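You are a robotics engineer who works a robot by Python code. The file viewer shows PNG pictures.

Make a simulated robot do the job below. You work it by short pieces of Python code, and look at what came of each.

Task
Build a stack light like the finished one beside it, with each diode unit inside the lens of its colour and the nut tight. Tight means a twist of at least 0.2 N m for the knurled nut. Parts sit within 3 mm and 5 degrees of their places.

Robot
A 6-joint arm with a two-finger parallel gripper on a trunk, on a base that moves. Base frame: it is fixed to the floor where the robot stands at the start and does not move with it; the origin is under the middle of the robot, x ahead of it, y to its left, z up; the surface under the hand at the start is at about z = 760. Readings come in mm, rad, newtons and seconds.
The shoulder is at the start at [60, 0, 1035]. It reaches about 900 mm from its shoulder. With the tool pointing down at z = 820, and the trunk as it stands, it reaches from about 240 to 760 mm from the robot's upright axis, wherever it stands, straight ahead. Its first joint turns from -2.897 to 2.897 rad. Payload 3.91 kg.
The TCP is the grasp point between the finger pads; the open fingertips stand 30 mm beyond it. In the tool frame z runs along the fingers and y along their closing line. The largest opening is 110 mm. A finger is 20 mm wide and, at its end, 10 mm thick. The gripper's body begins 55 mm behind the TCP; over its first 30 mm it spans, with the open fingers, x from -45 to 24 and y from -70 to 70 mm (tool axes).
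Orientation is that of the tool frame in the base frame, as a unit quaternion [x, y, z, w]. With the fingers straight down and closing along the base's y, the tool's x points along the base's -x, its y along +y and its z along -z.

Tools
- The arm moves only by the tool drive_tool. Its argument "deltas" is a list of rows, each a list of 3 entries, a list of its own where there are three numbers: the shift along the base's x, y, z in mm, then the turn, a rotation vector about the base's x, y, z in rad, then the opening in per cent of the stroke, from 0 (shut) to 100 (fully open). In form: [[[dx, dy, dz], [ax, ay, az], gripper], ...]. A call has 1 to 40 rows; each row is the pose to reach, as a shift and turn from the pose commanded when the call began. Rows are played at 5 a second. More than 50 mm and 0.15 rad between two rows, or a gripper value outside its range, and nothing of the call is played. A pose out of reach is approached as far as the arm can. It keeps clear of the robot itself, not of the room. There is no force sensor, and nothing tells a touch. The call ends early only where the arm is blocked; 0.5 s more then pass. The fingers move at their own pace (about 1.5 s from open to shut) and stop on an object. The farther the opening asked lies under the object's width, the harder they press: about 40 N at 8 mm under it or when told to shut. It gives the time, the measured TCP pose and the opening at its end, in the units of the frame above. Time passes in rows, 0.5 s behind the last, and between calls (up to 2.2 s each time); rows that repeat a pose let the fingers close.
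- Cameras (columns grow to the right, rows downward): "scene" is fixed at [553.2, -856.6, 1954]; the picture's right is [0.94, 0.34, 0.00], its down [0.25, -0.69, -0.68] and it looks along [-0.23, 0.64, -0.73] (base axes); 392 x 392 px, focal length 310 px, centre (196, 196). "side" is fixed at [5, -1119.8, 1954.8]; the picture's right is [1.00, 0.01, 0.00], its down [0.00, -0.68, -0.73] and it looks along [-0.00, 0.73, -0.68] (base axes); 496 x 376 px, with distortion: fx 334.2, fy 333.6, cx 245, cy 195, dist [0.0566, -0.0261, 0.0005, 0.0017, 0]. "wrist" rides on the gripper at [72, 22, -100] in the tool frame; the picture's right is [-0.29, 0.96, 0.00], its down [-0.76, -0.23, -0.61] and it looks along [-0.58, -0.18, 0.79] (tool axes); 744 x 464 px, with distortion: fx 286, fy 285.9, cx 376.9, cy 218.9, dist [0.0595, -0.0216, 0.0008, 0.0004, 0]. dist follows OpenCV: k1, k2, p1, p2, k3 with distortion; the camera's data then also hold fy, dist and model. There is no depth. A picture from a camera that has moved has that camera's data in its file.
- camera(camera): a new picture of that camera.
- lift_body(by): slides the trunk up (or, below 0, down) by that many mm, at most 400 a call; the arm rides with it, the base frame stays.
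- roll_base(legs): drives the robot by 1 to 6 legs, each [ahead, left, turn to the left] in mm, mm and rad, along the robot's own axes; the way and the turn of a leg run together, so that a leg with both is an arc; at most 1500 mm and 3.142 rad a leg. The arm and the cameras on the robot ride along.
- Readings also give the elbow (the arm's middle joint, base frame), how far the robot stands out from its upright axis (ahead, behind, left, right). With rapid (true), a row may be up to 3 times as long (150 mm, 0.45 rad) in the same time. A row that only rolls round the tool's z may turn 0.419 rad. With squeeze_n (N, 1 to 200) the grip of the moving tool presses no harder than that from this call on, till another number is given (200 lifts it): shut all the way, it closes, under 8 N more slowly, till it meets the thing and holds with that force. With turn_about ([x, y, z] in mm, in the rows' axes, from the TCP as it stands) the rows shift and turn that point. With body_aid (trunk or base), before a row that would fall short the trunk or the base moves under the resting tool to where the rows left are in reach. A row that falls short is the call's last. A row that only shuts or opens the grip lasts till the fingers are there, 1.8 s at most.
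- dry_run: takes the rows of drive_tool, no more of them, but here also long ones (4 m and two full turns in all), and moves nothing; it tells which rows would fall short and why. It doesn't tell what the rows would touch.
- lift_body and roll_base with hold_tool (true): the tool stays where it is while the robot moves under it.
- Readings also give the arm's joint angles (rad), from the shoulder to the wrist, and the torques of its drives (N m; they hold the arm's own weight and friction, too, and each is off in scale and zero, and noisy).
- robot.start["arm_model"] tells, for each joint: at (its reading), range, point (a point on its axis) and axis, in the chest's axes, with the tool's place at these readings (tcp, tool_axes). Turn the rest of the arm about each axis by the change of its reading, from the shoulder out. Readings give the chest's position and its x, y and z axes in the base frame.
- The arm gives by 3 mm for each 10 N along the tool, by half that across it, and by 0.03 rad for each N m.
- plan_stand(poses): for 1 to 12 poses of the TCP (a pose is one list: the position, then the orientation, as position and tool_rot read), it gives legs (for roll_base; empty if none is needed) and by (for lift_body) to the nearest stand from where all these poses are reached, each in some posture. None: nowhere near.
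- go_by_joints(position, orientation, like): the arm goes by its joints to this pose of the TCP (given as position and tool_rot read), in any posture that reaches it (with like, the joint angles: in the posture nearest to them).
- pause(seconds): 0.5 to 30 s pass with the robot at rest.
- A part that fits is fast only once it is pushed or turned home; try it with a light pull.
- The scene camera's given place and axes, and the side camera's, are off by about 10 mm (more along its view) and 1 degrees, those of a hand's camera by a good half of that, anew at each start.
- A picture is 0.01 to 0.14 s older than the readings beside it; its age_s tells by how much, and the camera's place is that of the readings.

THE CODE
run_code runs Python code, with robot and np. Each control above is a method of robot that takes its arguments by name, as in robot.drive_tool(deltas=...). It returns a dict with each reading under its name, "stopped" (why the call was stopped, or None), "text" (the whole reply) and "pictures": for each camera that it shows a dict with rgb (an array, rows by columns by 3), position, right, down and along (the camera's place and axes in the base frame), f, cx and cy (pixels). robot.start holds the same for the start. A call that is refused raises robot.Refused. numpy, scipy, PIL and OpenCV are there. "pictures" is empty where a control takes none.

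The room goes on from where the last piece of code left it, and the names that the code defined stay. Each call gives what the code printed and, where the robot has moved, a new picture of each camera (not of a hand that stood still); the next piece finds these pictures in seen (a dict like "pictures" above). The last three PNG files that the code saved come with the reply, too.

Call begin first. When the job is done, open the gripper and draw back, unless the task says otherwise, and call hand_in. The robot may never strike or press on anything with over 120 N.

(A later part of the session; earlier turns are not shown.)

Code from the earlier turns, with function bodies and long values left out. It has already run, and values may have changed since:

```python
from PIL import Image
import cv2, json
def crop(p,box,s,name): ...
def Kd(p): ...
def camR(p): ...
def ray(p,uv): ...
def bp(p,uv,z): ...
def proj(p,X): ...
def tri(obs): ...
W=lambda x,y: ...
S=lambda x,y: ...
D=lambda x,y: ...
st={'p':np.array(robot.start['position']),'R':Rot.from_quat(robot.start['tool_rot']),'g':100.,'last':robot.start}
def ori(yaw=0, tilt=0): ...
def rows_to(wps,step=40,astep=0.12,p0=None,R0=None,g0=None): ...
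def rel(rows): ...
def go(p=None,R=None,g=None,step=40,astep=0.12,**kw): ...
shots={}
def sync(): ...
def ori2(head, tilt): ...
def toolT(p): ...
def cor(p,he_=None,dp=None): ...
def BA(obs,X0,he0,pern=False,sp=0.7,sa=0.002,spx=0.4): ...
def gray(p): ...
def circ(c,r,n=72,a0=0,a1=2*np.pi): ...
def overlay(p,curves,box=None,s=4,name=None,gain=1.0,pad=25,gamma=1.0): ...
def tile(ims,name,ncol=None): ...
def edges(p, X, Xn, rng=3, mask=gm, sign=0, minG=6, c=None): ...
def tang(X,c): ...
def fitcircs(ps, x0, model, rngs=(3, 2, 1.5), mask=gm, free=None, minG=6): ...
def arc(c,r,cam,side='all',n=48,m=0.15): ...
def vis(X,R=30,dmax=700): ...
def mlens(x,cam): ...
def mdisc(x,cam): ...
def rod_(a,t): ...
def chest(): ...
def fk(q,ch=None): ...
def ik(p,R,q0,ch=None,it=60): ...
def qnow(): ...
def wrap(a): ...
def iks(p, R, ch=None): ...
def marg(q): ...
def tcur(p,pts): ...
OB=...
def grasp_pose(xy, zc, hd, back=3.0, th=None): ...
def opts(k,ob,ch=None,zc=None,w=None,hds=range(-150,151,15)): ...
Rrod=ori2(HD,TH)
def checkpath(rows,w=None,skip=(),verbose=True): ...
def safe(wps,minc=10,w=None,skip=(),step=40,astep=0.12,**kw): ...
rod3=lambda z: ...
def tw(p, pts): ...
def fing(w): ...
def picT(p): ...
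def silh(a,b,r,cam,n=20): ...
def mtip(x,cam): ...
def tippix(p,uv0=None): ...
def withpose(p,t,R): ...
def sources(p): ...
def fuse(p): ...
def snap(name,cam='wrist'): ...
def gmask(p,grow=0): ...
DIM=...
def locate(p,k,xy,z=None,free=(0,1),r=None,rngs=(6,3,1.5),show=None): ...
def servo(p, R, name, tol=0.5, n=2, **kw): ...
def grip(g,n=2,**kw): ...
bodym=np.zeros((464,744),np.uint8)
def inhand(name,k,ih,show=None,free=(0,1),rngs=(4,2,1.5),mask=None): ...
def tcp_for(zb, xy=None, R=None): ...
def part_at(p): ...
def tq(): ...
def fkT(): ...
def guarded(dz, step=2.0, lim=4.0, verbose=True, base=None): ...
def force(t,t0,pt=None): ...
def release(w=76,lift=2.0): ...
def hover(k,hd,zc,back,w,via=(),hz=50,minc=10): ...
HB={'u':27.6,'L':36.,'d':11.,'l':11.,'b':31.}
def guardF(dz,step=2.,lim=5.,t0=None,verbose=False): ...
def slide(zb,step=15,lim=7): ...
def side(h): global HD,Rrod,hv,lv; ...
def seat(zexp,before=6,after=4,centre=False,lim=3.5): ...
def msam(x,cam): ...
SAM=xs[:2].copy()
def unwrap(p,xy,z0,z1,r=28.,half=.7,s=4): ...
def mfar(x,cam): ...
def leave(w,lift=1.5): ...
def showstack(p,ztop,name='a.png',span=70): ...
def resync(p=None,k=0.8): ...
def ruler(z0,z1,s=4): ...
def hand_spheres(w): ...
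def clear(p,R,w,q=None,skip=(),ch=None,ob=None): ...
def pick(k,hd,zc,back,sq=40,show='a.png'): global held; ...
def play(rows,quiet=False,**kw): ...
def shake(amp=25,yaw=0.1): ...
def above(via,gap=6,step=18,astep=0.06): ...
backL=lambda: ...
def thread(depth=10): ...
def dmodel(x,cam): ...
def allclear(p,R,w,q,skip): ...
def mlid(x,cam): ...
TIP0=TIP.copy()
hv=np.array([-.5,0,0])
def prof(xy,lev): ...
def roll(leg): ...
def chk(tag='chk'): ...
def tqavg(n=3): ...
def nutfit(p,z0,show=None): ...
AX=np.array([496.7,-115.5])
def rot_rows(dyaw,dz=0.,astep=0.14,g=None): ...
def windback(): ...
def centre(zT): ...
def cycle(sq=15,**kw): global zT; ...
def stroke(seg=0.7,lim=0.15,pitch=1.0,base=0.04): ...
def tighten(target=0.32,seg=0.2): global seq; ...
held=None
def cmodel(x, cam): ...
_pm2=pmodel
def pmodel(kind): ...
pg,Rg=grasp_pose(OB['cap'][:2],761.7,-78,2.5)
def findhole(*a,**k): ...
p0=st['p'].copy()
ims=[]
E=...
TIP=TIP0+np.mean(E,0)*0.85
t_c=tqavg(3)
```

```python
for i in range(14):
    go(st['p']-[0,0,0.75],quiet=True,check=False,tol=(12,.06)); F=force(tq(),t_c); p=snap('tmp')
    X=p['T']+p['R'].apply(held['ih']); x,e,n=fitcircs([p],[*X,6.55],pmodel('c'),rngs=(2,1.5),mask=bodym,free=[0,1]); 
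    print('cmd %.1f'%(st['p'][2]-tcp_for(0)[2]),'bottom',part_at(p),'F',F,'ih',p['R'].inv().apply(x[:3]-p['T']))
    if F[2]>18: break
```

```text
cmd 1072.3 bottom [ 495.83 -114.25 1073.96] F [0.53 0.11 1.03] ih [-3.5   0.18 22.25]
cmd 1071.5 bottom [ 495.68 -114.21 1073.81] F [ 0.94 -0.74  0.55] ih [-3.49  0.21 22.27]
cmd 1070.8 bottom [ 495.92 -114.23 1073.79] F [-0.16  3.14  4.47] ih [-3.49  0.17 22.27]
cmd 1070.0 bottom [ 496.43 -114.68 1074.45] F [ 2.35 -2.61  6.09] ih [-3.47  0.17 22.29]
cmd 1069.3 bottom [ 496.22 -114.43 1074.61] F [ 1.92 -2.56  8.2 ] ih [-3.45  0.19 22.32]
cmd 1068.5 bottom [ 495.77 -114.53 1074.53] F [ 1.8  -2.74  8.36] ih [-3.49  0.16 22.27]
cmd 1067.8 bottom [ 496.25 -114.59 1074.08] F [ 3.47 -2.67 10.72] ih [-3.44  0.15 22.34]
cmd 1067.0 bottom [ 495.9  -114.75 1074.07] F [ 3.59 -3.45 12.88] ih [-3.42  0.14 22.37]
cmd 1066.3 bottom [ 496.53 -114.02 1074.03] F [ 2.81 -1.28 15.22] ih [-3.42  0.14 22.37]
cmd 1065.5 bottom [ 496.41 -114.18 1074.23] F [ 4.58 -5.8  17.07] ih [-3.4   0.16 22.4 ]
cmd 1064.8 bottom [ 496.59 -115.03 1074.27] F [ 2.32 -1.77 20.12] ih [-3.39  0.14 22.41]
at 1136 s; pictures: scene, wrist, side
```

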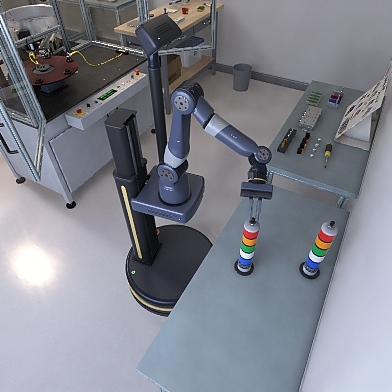

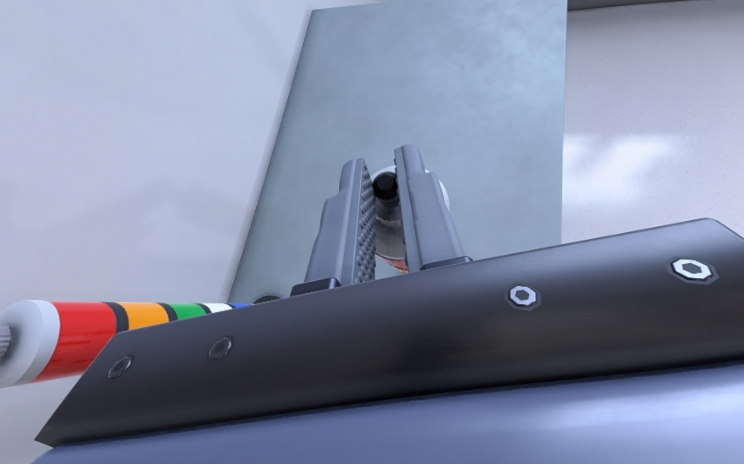

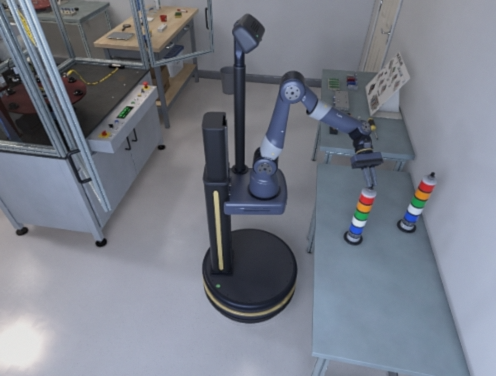

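```python
go(st['p']+[0,0,7.0],quiet=True,check=False,step=2.5,tol=(12,.06)); print('unloaded',force(tq(),t_c),part_at(snap('tmp')))
for i in range(4):
    go(st['p']+[0,0,0.75],quiet=True,check=False); F=force(tqavg(1),t_c); print('cmd %.1f'%(st['p'][2]-tcp_for(0)[2]),F,part_at(snap('tmp')))
    if F[2]<-3: break
```

```text
unloaded [1.45 0.56 3.08] [ 496.29 -114.68 1074.3 ]
cmd 1072.5 [ 3.2  -0.68  2.9 ] [ 496.16 -114.64 1074.15]
cmd 1073.3 [ 2.62  1.75 -0.2 ] [ 496.52 -114.61 1074.25]
cmd 1074.0 [ 2.35  2.79 -2.47] [ 496.42 -114.43 1073.95]
cmd 1074.8 [ 3.11  1.4  -4.42] [ 496.73 -114.71 1074.29]
at 1140 s; pictures: scene, wrist, side
```

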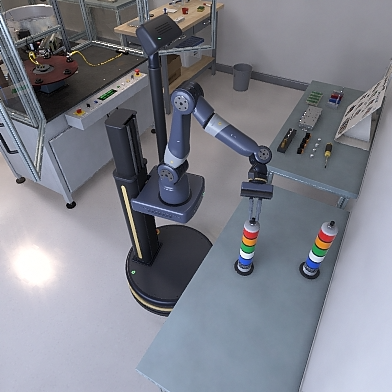

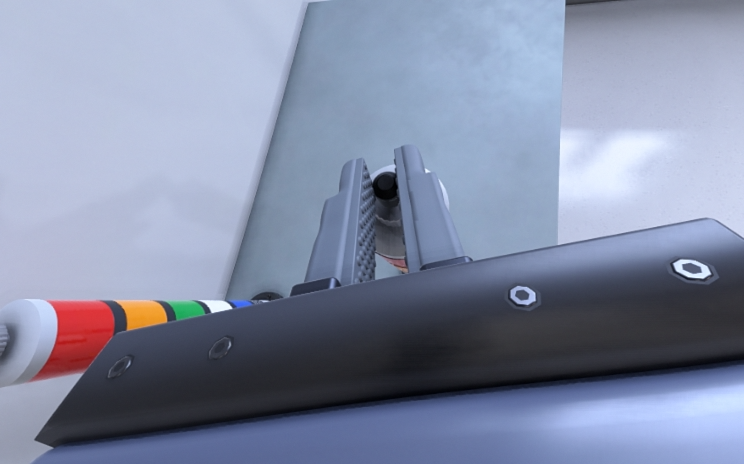

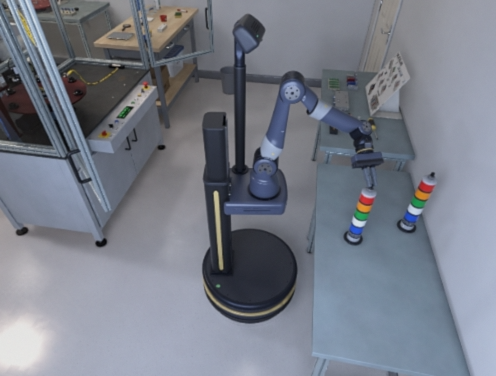

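```python
go(st['p']-[0,0,1.5],quiet=True,check=False)
grip(50/1.1,1,quiet=True); held=None
OB['rod']=[*AX,7,1090]
safe([(st['p']+[0,0,25]-hv*15,None,None,12),(st['p']+[0,0,70]-hv*90,None,100)],minc=3,quiet=True)
def look(xy,z,yaw,tilt,d,name):
    R=ori(yaw,-tilt); h=np.array([np.cos(np.radians(yaw)),np.sin(np.radians(yaw)),0]); return (np.array([*xy,z])-h*d,R)
safe([([480,0,1190],ori(100,0)),([470,-20,1190],ori(-20,0)),look(AX,1170,-25,40,45,''),look(AX,1095,-25,40,35,'')],quiet=True); snap('cmpA')
safe([look(AX,1180,-25,40,45,''),look(SAM,1180,-15,40,60,''),look(SAM,1095,-15,40,35,'')],quiet=True); snap('cmpB')
def sideview(p,xy,z0=1030,z1=1096,s=12,half=34):
    c=cor(p); d=xy-c['position'][:2]; d/=np.linalg.norm(d); l=np.array([d[1],-d[0]])
    U,Z=np.meshgrid(np.arange(-half,half,1/s),np.arange(z1,z0,-1/s)); X=np.stack([xy[0]+U*l[0],xy[1]+U*l[1],Z],-1)
    uv=proj(c,X.reshape(-1,3)).reshape(*Z.shape,2).astype(np.float32); print(c['position'],np.linalg.norm(xy-c['position'][:2]))
    return np.clip(255*(cv2.remap(p['rgb'],uv[...,0],uv[...,1],cv2.INTER_CUBIC)/255.)**.8,0,255).astype(np.uint8)
a=sideview(shots['cmpA'],AX);b=sideview(shots['cmpB'],SAM); r_=ruler(1030,1096,12); h=min(len(a),len(r_))
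Image.fromarray(np.hstack([a[:h],r_[:h],b[:h]])).save('a.png')
```

```text
path: clear 17 rod row 0/6, joint margin 0.59, min|j6| 1.14, max dq 0.08
path: clear 33 stack row 33/34, joint margin 0.35, min|j6| 0.51, max dq 0.16
path: clear 23 sample row 12/13, joint margin 0.82, min|j6| 0.60, max dq 0.13
[ 373.52  -44.83 1127.07] 142.01660131576733
[ 628.4    10.19 1127.42] 143.4437064002991
at 1155 s; pictures: scene, wrist, side, a.png
```

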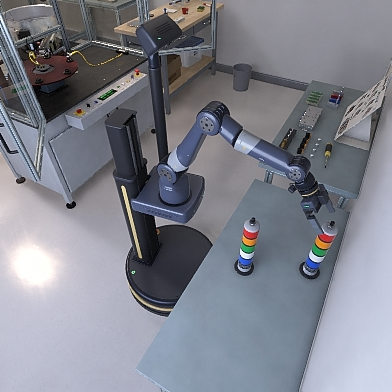

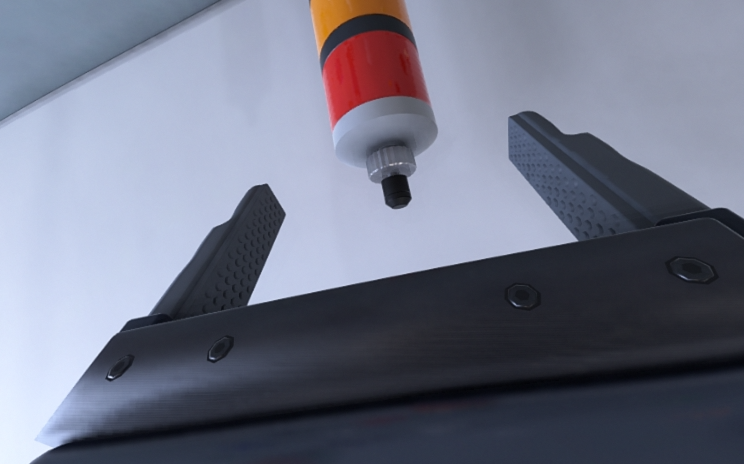

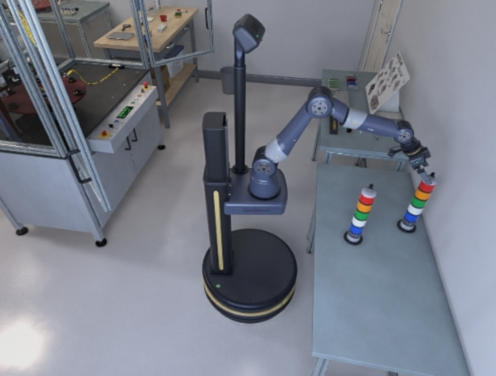

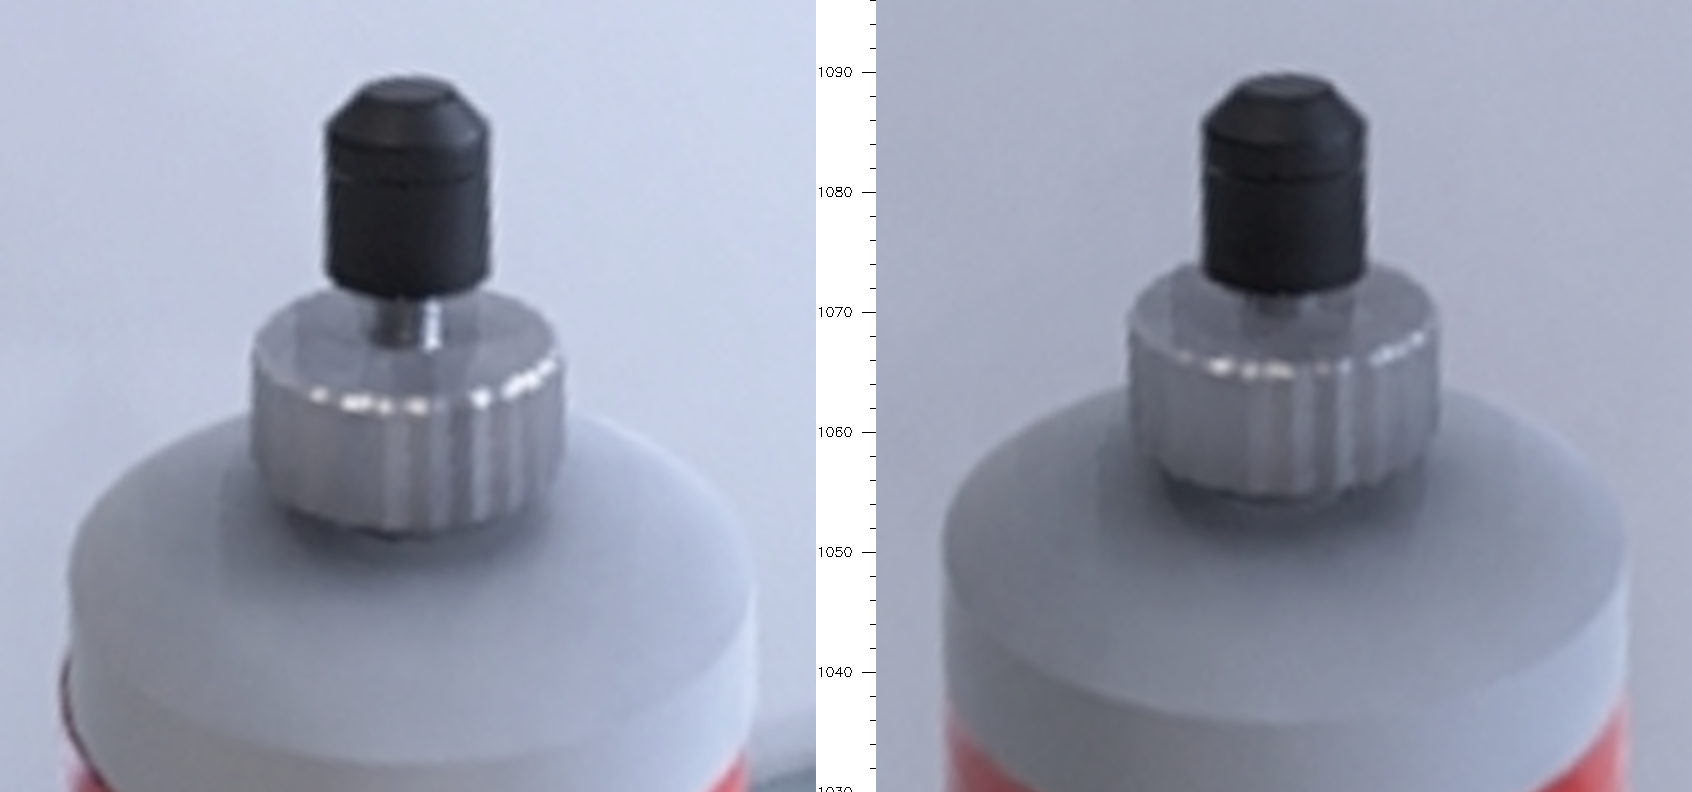

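```python
r=safe([look(SAM,1180,-15,40,60,'')])
print(st.keys() if hasattr(st,'keys') else st)
print(list(shots.keys()))
print(OB)
```

```text
path: clear 30 sample row 0/3, joint margin 1.00, min|j6| 0.75, max dq 0.07
pos [704.8, -26.4, 1182.3] err [-0.35 -2.83  2.3 ] aerr [ 5.05 -2.83 -5.2 ] w 110.0 q [ 0.19  0.53  1.03 -0.06  0.89  0.1 ] tq [ -0.06 -21.15  -5.42  -0.21  -0.59   0.08]
dict_keys(['p', 'R', 'g', 'last'])
['s0', 's1', 's2', 's3', 's4', 's5', 's6', 's7', 's8', 's9', 's10', 's11', 's12', 's13', 's14', 's15', 's16', 's17', 'hand', 't0', 't1', 't2', 't3', 't4', 't5', 'b0', 'b1', 'b2', 'b3', 'b4', 'b5', 'b6', 'b7', 'b8', 'b9', 'b10', 'b11', 'b12', 'b13', 'b14', 'b15', 'b16', 'b17', 'b18', 'b19', 'r0', 'ub_h', 'ub_g', 'ub_c', 'ub_l', 'ub_a', 'tmp', 'ub_t', 'ub_s', 'left', 'Lb_h', 'Lb_g', 'Lb_c', 'Lb_l', 'Lb_a', 'tipR1', 'tipR2', 'Lb_s', 'd4_h', 'd4_g', 'd4_c', 'd4_l', 'd4_a', 'd4_t', 'd4_s', 'uw_h', 'uw_g', 'uw_c', 'uw_l', 'uw_a', 'uw_t', 'uw_s', 'Lw_h', 'Lw_g', 'Lw_c', 'Lw_l', 'Lw_a', 'Lw_s', 'd1_h', 'd1_g', 'd1_c', 'd1_l', 'd1_a', 'd1_t', 'd1_m', 'd1_s', 'ug_h', 'ug_g', 'ug_c', 'ug_l', 'ug_a', 'ug_t', 'ug_s', 'Lg_h', 'Lg_g', 'Lg_c', 'Lg_l', 'Lg_a', 'Lg_s', 'd2_h', 'd2_g', 'nb0', 'd2_c', 'd2_l', 'd2_a', 'fall', 'shk', 'd2_t', 'd2_s', 'uo_h', 'uo_g', 'uo_c', 'uo_l', 'uo_a', 'uo_t', 'uo_s', 'Lo_h', 'Lo_g', 'Lo_c', 'Lo_l', 'Lo_a', 'Lo_s', 'd3_h', 'd3_g', 'd3_c', 'd3_l', 'd3_a', 'd3_t', 'd3_s', 'ur_h', 'ur_g', 'ur_c', 'ur_l', 'ur_a', 'ur_t', 'ur_s', 'pre', 'post', 'Lr_h', 'Lr_g', 'Lr_c', 'Lr_l', 'Lr_a', 'tipN0', 'tipN1', 'tipN2', 'Lr_s', 'lid_h', 'lid_g', 'lid_c', 'lid_l', 'tipV0', 'tipV1', 'tipV2', 'lid_a', 'lid_t', 'lid_s', 'lid_done', 'n0', 'n1', 'nut_h', 'nut_g', 'nut_c', 'nut_l', 'n2', 'n3', 'chk', 'tipW0', 'tipW1', 'tipW2', 'nut_a', 'n_t', 'n_p', 'n_r', 'n_s1',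 'n_s2', 'n_s3', 'n_done', 'cap_h0', 'cap_h1', 'cap_h', 'cap_g', 'cap_c', 'cap_l', 'tipC0', 'tipC1', 'tipC2', 'c_t', 'cmpA', 'cmpB']
{'rod': [np.float64(496.7), np.float64(-115.5), 7, 1090], 'base': [np.float64(496.4937547297349), np.float64(-115.71117362930632), 46, 790], 'sample': [np.float64(763.1040135549216), np.float64(-39.099937638466194), 32, 1090], 'sbase': [np.float64(763.1040135549216), np.float64(-39.099937638466194), 48, 770], 'stack': [np.float64(496.7), np.float64(-115.5), 28, 1056], 'nutc': [np.float64(496.7), np.float64(-115.5), 13, 1070]}
at 1156 s; pictures: scene, wrist, side
```

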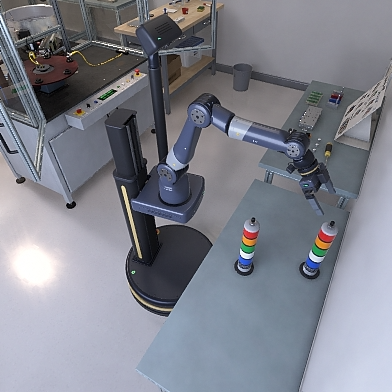

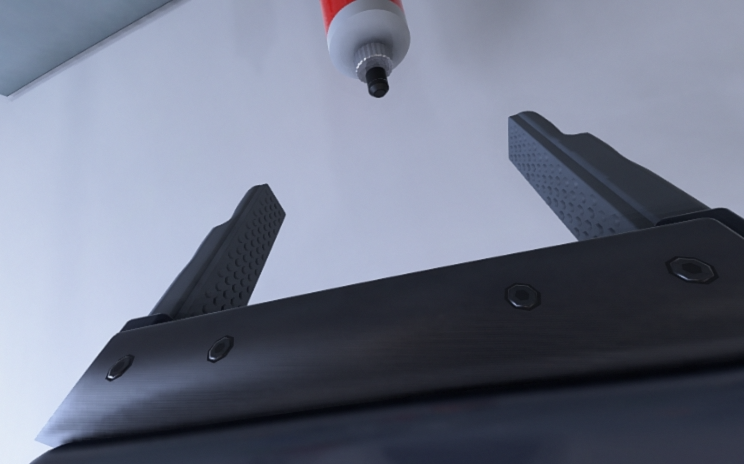

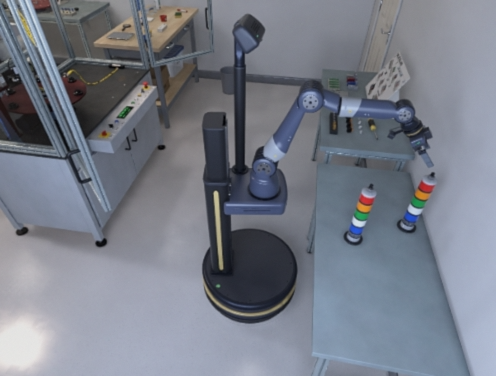

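```python
A=sideview(shots['cmpA'],np.array(AX),1000,1096,8,36); B=sideview(shots['cmpB'],np.array(SAM),1000,1096,8,36)
tile([A,B],'cmp.png')
tile([shots['cmpA']['rgb'],shots['cmpB']['rgb']],'raw.png',1)
```

```text
[ 373.52  -44.83 1127.07] 142.01660131576733
[ 628.4    10.19 1127.42] 143.4437064002991
at 1156 s; pictures: cmp.png, raw.png
```

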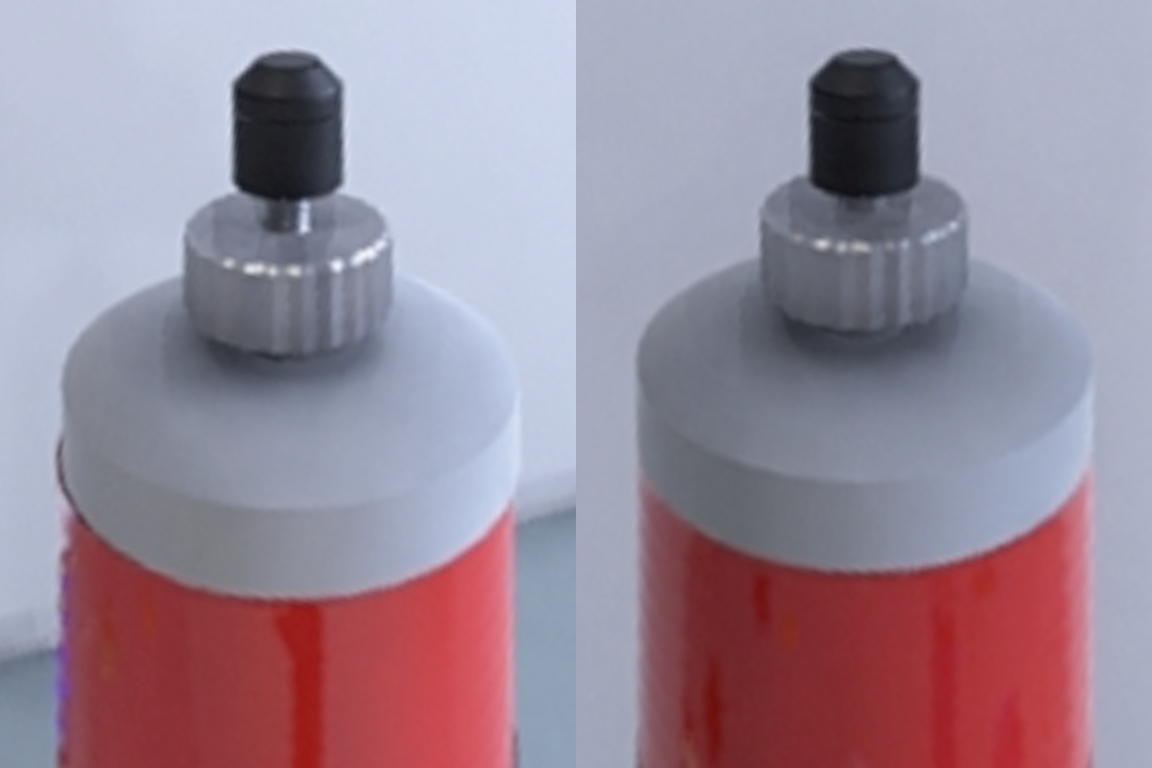

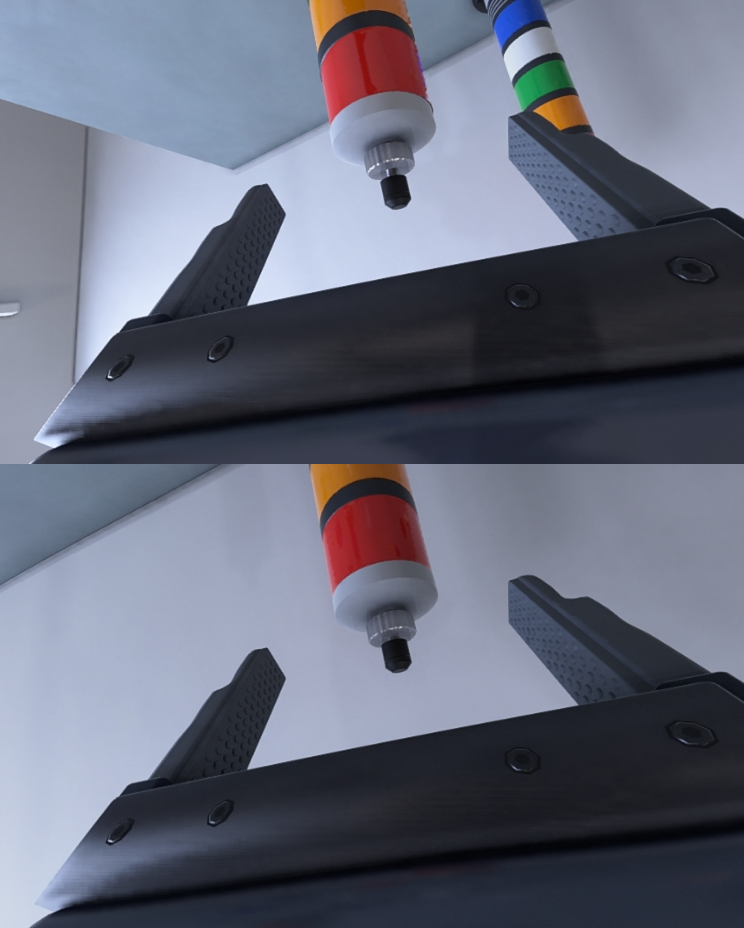

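```python
def tryp(wps):
    rows=rows_to(wps); return checkpath(rows)
for tilt in (40,50,60):
  for z in (1040,980):
    P=look(SAM,z,-15,tilt,90,'')
    q,ok=ik(P[0],P[1],qnow()); print('SAM',tilt,z,ok,np.round(q,2),clear(P[0],P[1],110,q,()), 'cam',np.round(P[0]+P[1].apply([72,22,-100])))
    P=look(AX,z,-15,tilt,90,'')
    q,ok=ik(P[0],P[1],qnow()); print('AX ',tilt,z,ok,np.round(q,2),clear(P[0],P[1],110,q,()), 'cam',np.round(P[0]+P[1].apply([72,22,-100])))
```

```text
SAM 40 1040 True [ 0.18  0.56  1.43 -0.12  0.46  0.17] (np.float64(53.77145969057787), 'sample') cam [ 567.   36. 1070.]
AX  40 1040 True [ 0.7   0.02  2.11  0.67  0.45 -0.96] (np.float64(57.771459690577885), 'stack') cam [ 300.  -40. 1070.]
SAM 40 980 True [ 0.18  0.65  1.49 -0.18  0.31  0.23] (np.float64(53.77145969057787), 'sample') cam [ 567.   36. 1010.]
AX  40 980 True [ 0.7   0.18  2.19  1.17  0.3  -1.5 ] (np.float64(57.771459690577885), 'stack') cam [ 300.  -40. 1010.]
SAM 50 1040 True [ 0.18  0.54  1.55 -0.35  0.2   0.4 ] (np.float64(51.91286733465158), 'sample') cam [ 563.   37. 1049.]
AX  50 1040 True [ 0.75  0.02  2.21  1.31  0.38 -1.61] (np.float64(55.91286733465165), 'stack') cam [ 297.  -39. 1049.]
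SAM 50 980 True [ 0.18  0.64  1.6  -1.21  0.07  1.26] (np.float64(51.866104196204816), 'stack') cam [563.  37. 989.]
AX  50 980 True [ 0.75  0.21  2.29  1.98  0.4  -2.34] (np.float64(55.91286733465165), 'stack') cam [297. -39. 989.]
SAM 60 1040 True [ 0.17  0.54  1.65 -2.46  0.13  2.51] (np.float64(50.58500916789016), 'sample') cam [ 563.   37. 1028.]
AX  60 1040 True [ 0.79  0.05  2.3   1.95  0.49 -2.28] (np.float64(54.58500916789022), 'stack') cam [ 297.  -39. 1028.]
SAM 60 980 True [ 0.17  0.66  1.69  0.3  -0.27 -0.25] (np.float64(44.80438045140531), 'stack') cam [563.  37. 968.]
AX  60 980 True [ 0.79  0.29  2.36  2.34  0.66 -2.74] (np.float64(54.58500916789022), 'stack') cam [297. -39. 968.]
at 1156 s; pictures: none, as the robot has not moved
```

```python
safe([look(SAM,1150,-15,40,90,''),look(SAM,1050,-15,40,85,'')],minc=25); robot.pause(seconds=0.6); st['last']=robot.pause(seconds=0.5); snap('SB1')
safe([look(SAM,975,-15,40,85,'')],minc=25); st['last']=robot.pause(seconds=0.8); snap('SB2')
safe([look(SAM,1050,-15,40,85,''),look(SAM,1190,-15,40,85,'')],minc=25)
safe([look(AX,1190,-15,40,85,''),look(AX,1050,-15,40,85,'')],minc=25); st['last']=robot.pause(seconds=0.8); snap('SA1')
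safe([look(AX,975,-15,40,85,'')],minc=25); st['last']=robot.pause(seconds=0.8); snap('SA2')
ims=[ruler(780,1070)]
for k in ('1','2'):
    ims+= [unwrap(shots['SA'+k],np.array(AX),780,1070),unwrap(shots['SB'+k],np.array(SAM),780,1070)]
tile(ims,'unw.png')
tile([shots[k]['rgb'] for k in ('SA1','SB1','SA2','SB2')],'raw.png',2)
```

```text
path: clear 50 sample row 4/5, joint margin 1.10, min|j6| 0.49, max dq 0.11
pos [680.1, -18.7, 1052.3] err [-0.9 -1.6  2.3] aerr [ 4.12 -4.61 -3.25] w 110.0 q [ 0.19  0.55  1.4  -0.1   0.5   0.15] tq [  0.18 -20.94  -5.2   -0.04  -0.61   0.  ]
path: clear 50 sample row 0/2, joint margin 1.18, min|j6| 0.30, max dq 0.10
pos [679.3, -19.4, 977.4] err [-1.7 -2.3  2.4] aerr [ 4.12 -4.61 -3.25] w 110.0 q [ 0.19  0.66  1.48 -0.16  0.3   0.22] tq [ -0.04 -21.53  -4.8   -0.13  -0.63   0.08]
path: clear 50 sample row 0/6, joint margin 1.08, min|j6| 0.40, max dq 0.10
pos [684.2, -19.3, 1194.6] err [ 3.2 -2.2  4.6] aerr [ 4.37 -2.74 -3.34] w 110.0 q [ 0.19  0.46  1.09 -0.06  0.89  0.1 ] tq [  0.45 -19.05  -5.7    0.02  -0.72   0.  ]
path: clear 54 stack row 10/11, joint margin 0.58, min|j6| 0.48, max dq 0.16
pos [418.8, -96.0, 1051.2] err [ 4.2 -2.5  1.2] aerr [ 0.89 -0.39 -4.78] w 110.0 q [ 0.69  0.03  2.06  0.61  0.48 -0.89] tq [ 0.19 -7.08 -4.89  0.3  -0.4   0.05]
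path: clear 54 stack row 0/2, joint margin 0.47, min|j6| 0.29, max dq 0.41
pos [416.8, -97.8, 975.3] err [ 2.2 -4.3  0.3] aerr [ 0.89 -0.39 -4.78] w 110.0 q [ 0.7   0.21  2.17  1.21  0.29 -1.53] tq [  0.72 -10.19  -3.43   0.2    0.05   0.09]
at 1169 s; pictures: scene, wrist, side, unw.png, raw.png
```

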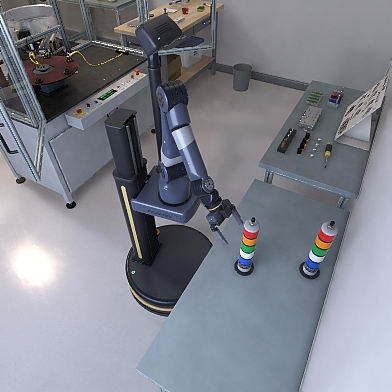

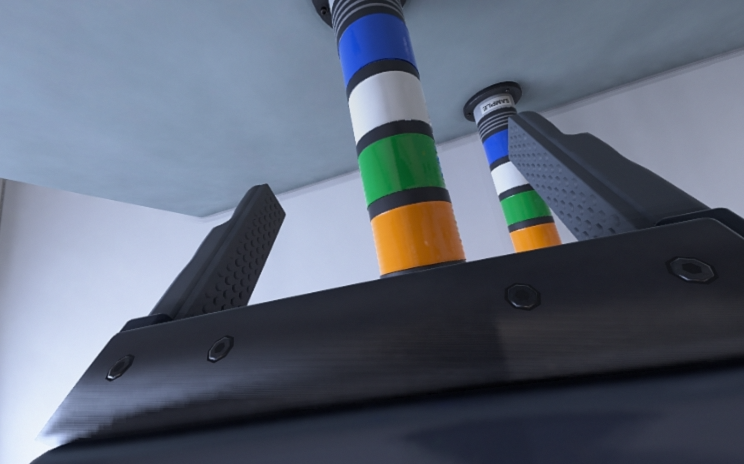

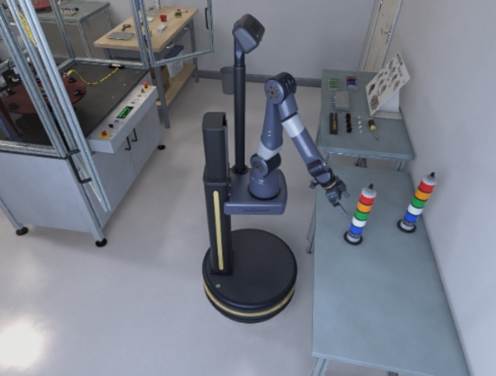

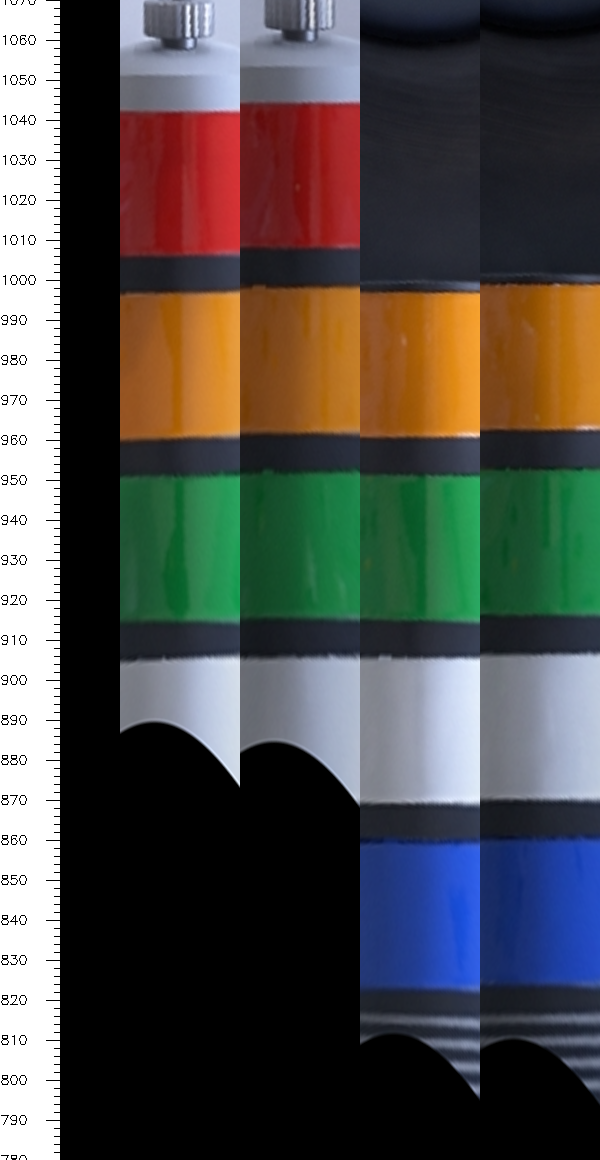

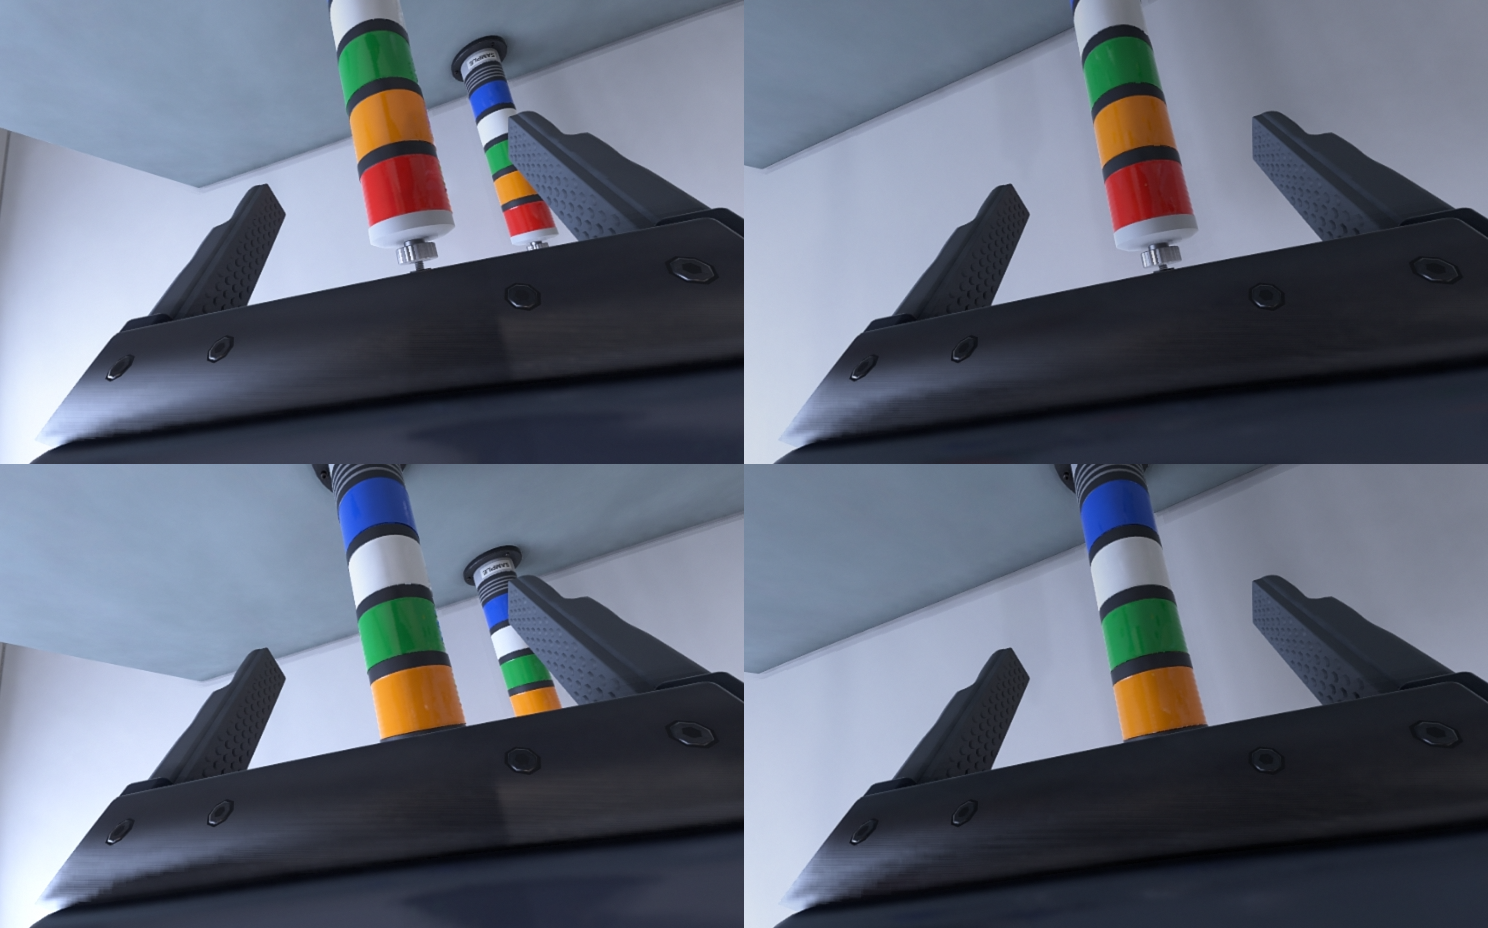

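```python
from scipy.ndimage import gaussian_filter1d
def edges(p,xy,zs):
    im=unwrap(p,np.array(xy),780,1070,half=.35,s=10).astype(float).mean(1); z=1070-np.arange(len(im))/10
    g=np.linalg.norm(gaussian_filter1d(im,4,axis=0,order=1),axis=1); out=[]
    for z0 in zs:
        m=np.abs(z-z0)<3.5; k=np.argmax(g*m); mm=np.abs(z-z[k])<1.5; w=np.maximum(g[mm]-.5*g[k],0); out.append((z[mm]*w).sum()/w.sum())
    return np.array(out)
z1=[906,915,952,961,998,1007,1043]; z2=[823,860,869,906,915,952,961,998]
for k,zs in(('1',z1),('2',z2)):
    a=edges(shots['SA'+k],AX,zs); b=edges(shots['SB'+k],SAM,zs); print(np.round(a,1),'\n',np.round(b,1),'\n diff',np.round(a-b,2))
tile([sideview(shots['SA1'],np.array(AX),890,1075,5,40),sideview(shots['SB1'],np.array(SAM),890,1075,5,40)],'sv.png')
safe([look(AX,1050,-15,40,90,''),look(AX,1190,-15,40,95,''),([400,60,1230],ori(0,0))],minc=25)
print(st['last']['text'])
```

```text
[ 905.4  914.9  951.   960.7  996.9 1006.3 1042.2] 
 [ 905.7  915.6  951.8  961.9  998.1 1008.2 1044.4] 
 diff [-0.29 -0.71 -0.83 -1.21 -1.28 -1.87 -2.2 ]
[822.9 859.2 869.3 905.6 915.  951.2 960.8 996.9] 
 [823.9 860.2 870.2 906.5 916.4 952.6 962.7 999. ] 
 diff [-1.   -1.   -0.88 -0.88 -1.39 -1.37 -1.83 -2.02]
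[ 317.89  -53.99 1081.09] 189.0952027192108
[ 579.82   23.93 1081.15] 193.82269388241215
path: clear 56 stack row 0/13, joint margin 0.24, min|j6| 0.37, max dq 0.39
pos [400.6, 57.3, 1233.2] err [ 0.6 -2.7  3.2] aerr [-2. -2. -6.] w 110.0 q [ 0.14  0.02  1.35  0.    1.77 -0.14] tq [ 0.65 -8.49 -5.06  0.08 -0.07 -0.02]
time_s: 1171.6
position: [400.6, 57.3, 1233.2]
tool_rot: [0.003, 1.0, -0.001, 0.001]
gripper_width: 110.0
joint angles: [0.145, 0.017, 0.0, 1.349, 0.0, 1.775, -0.138]
joint torques: [0.65, -8.49, 0.16, -5.06, 0.08, -0.07, -0.02]
elbow: [66.6, 103.8, 1400.0]
joints allow a turn about the tool's z of: [3.142, -2.793]
trunk travel left (down, up): [-475.0, 115.0]
robot x, y, heading: [33.3, 101.5, 0.005]
stands out: [414.0, 296.0, 296.0, 296.0]
chest position: [32.6, 101.9, 1035.7]
chest axes: [[1.0, 0.0009, -0.0002], [-0.0009, 1.0, -0.0004], [0.0002, 0.0004, 1.0]]
at 1172 s; pictures: scene, wrist, side, sv.png
```

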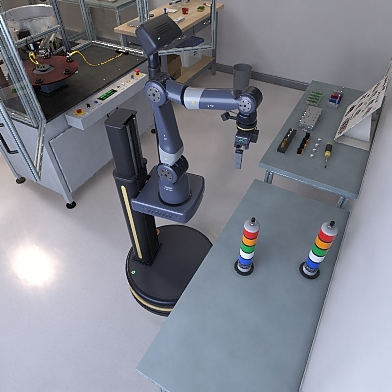

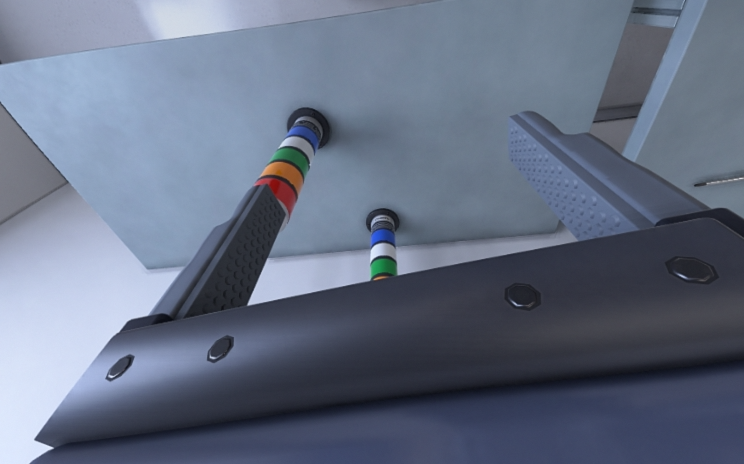

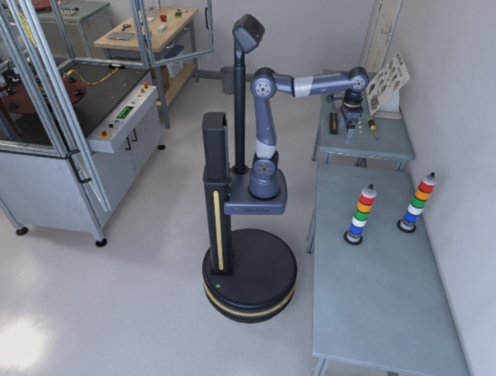

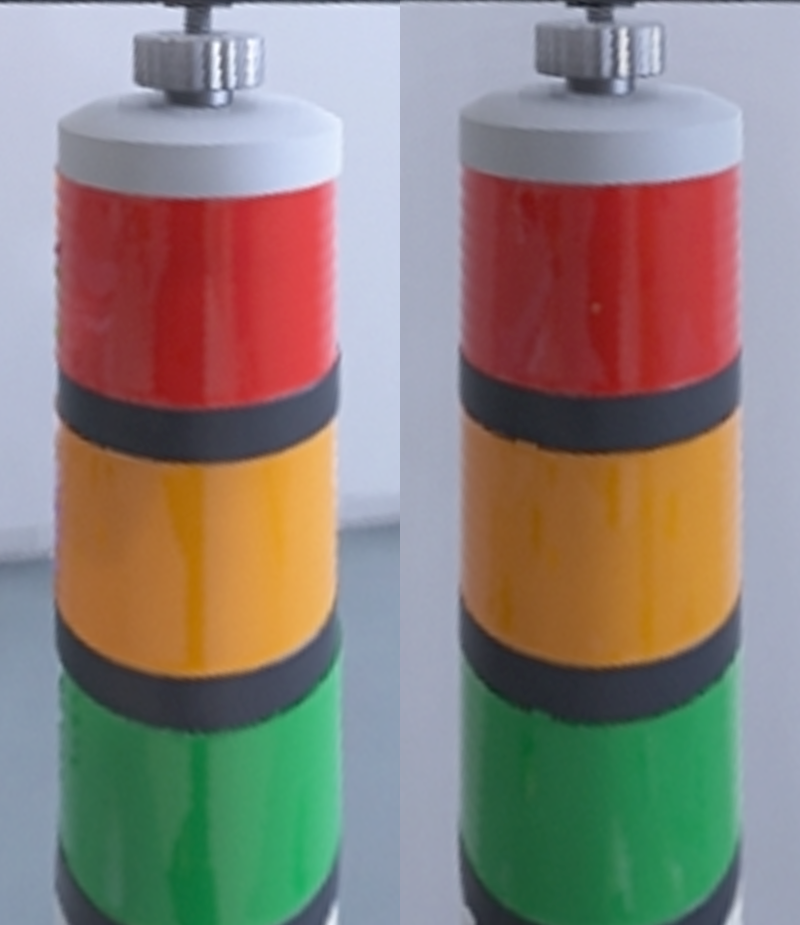

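Request:
hand_in()

```text
Handed in.
```

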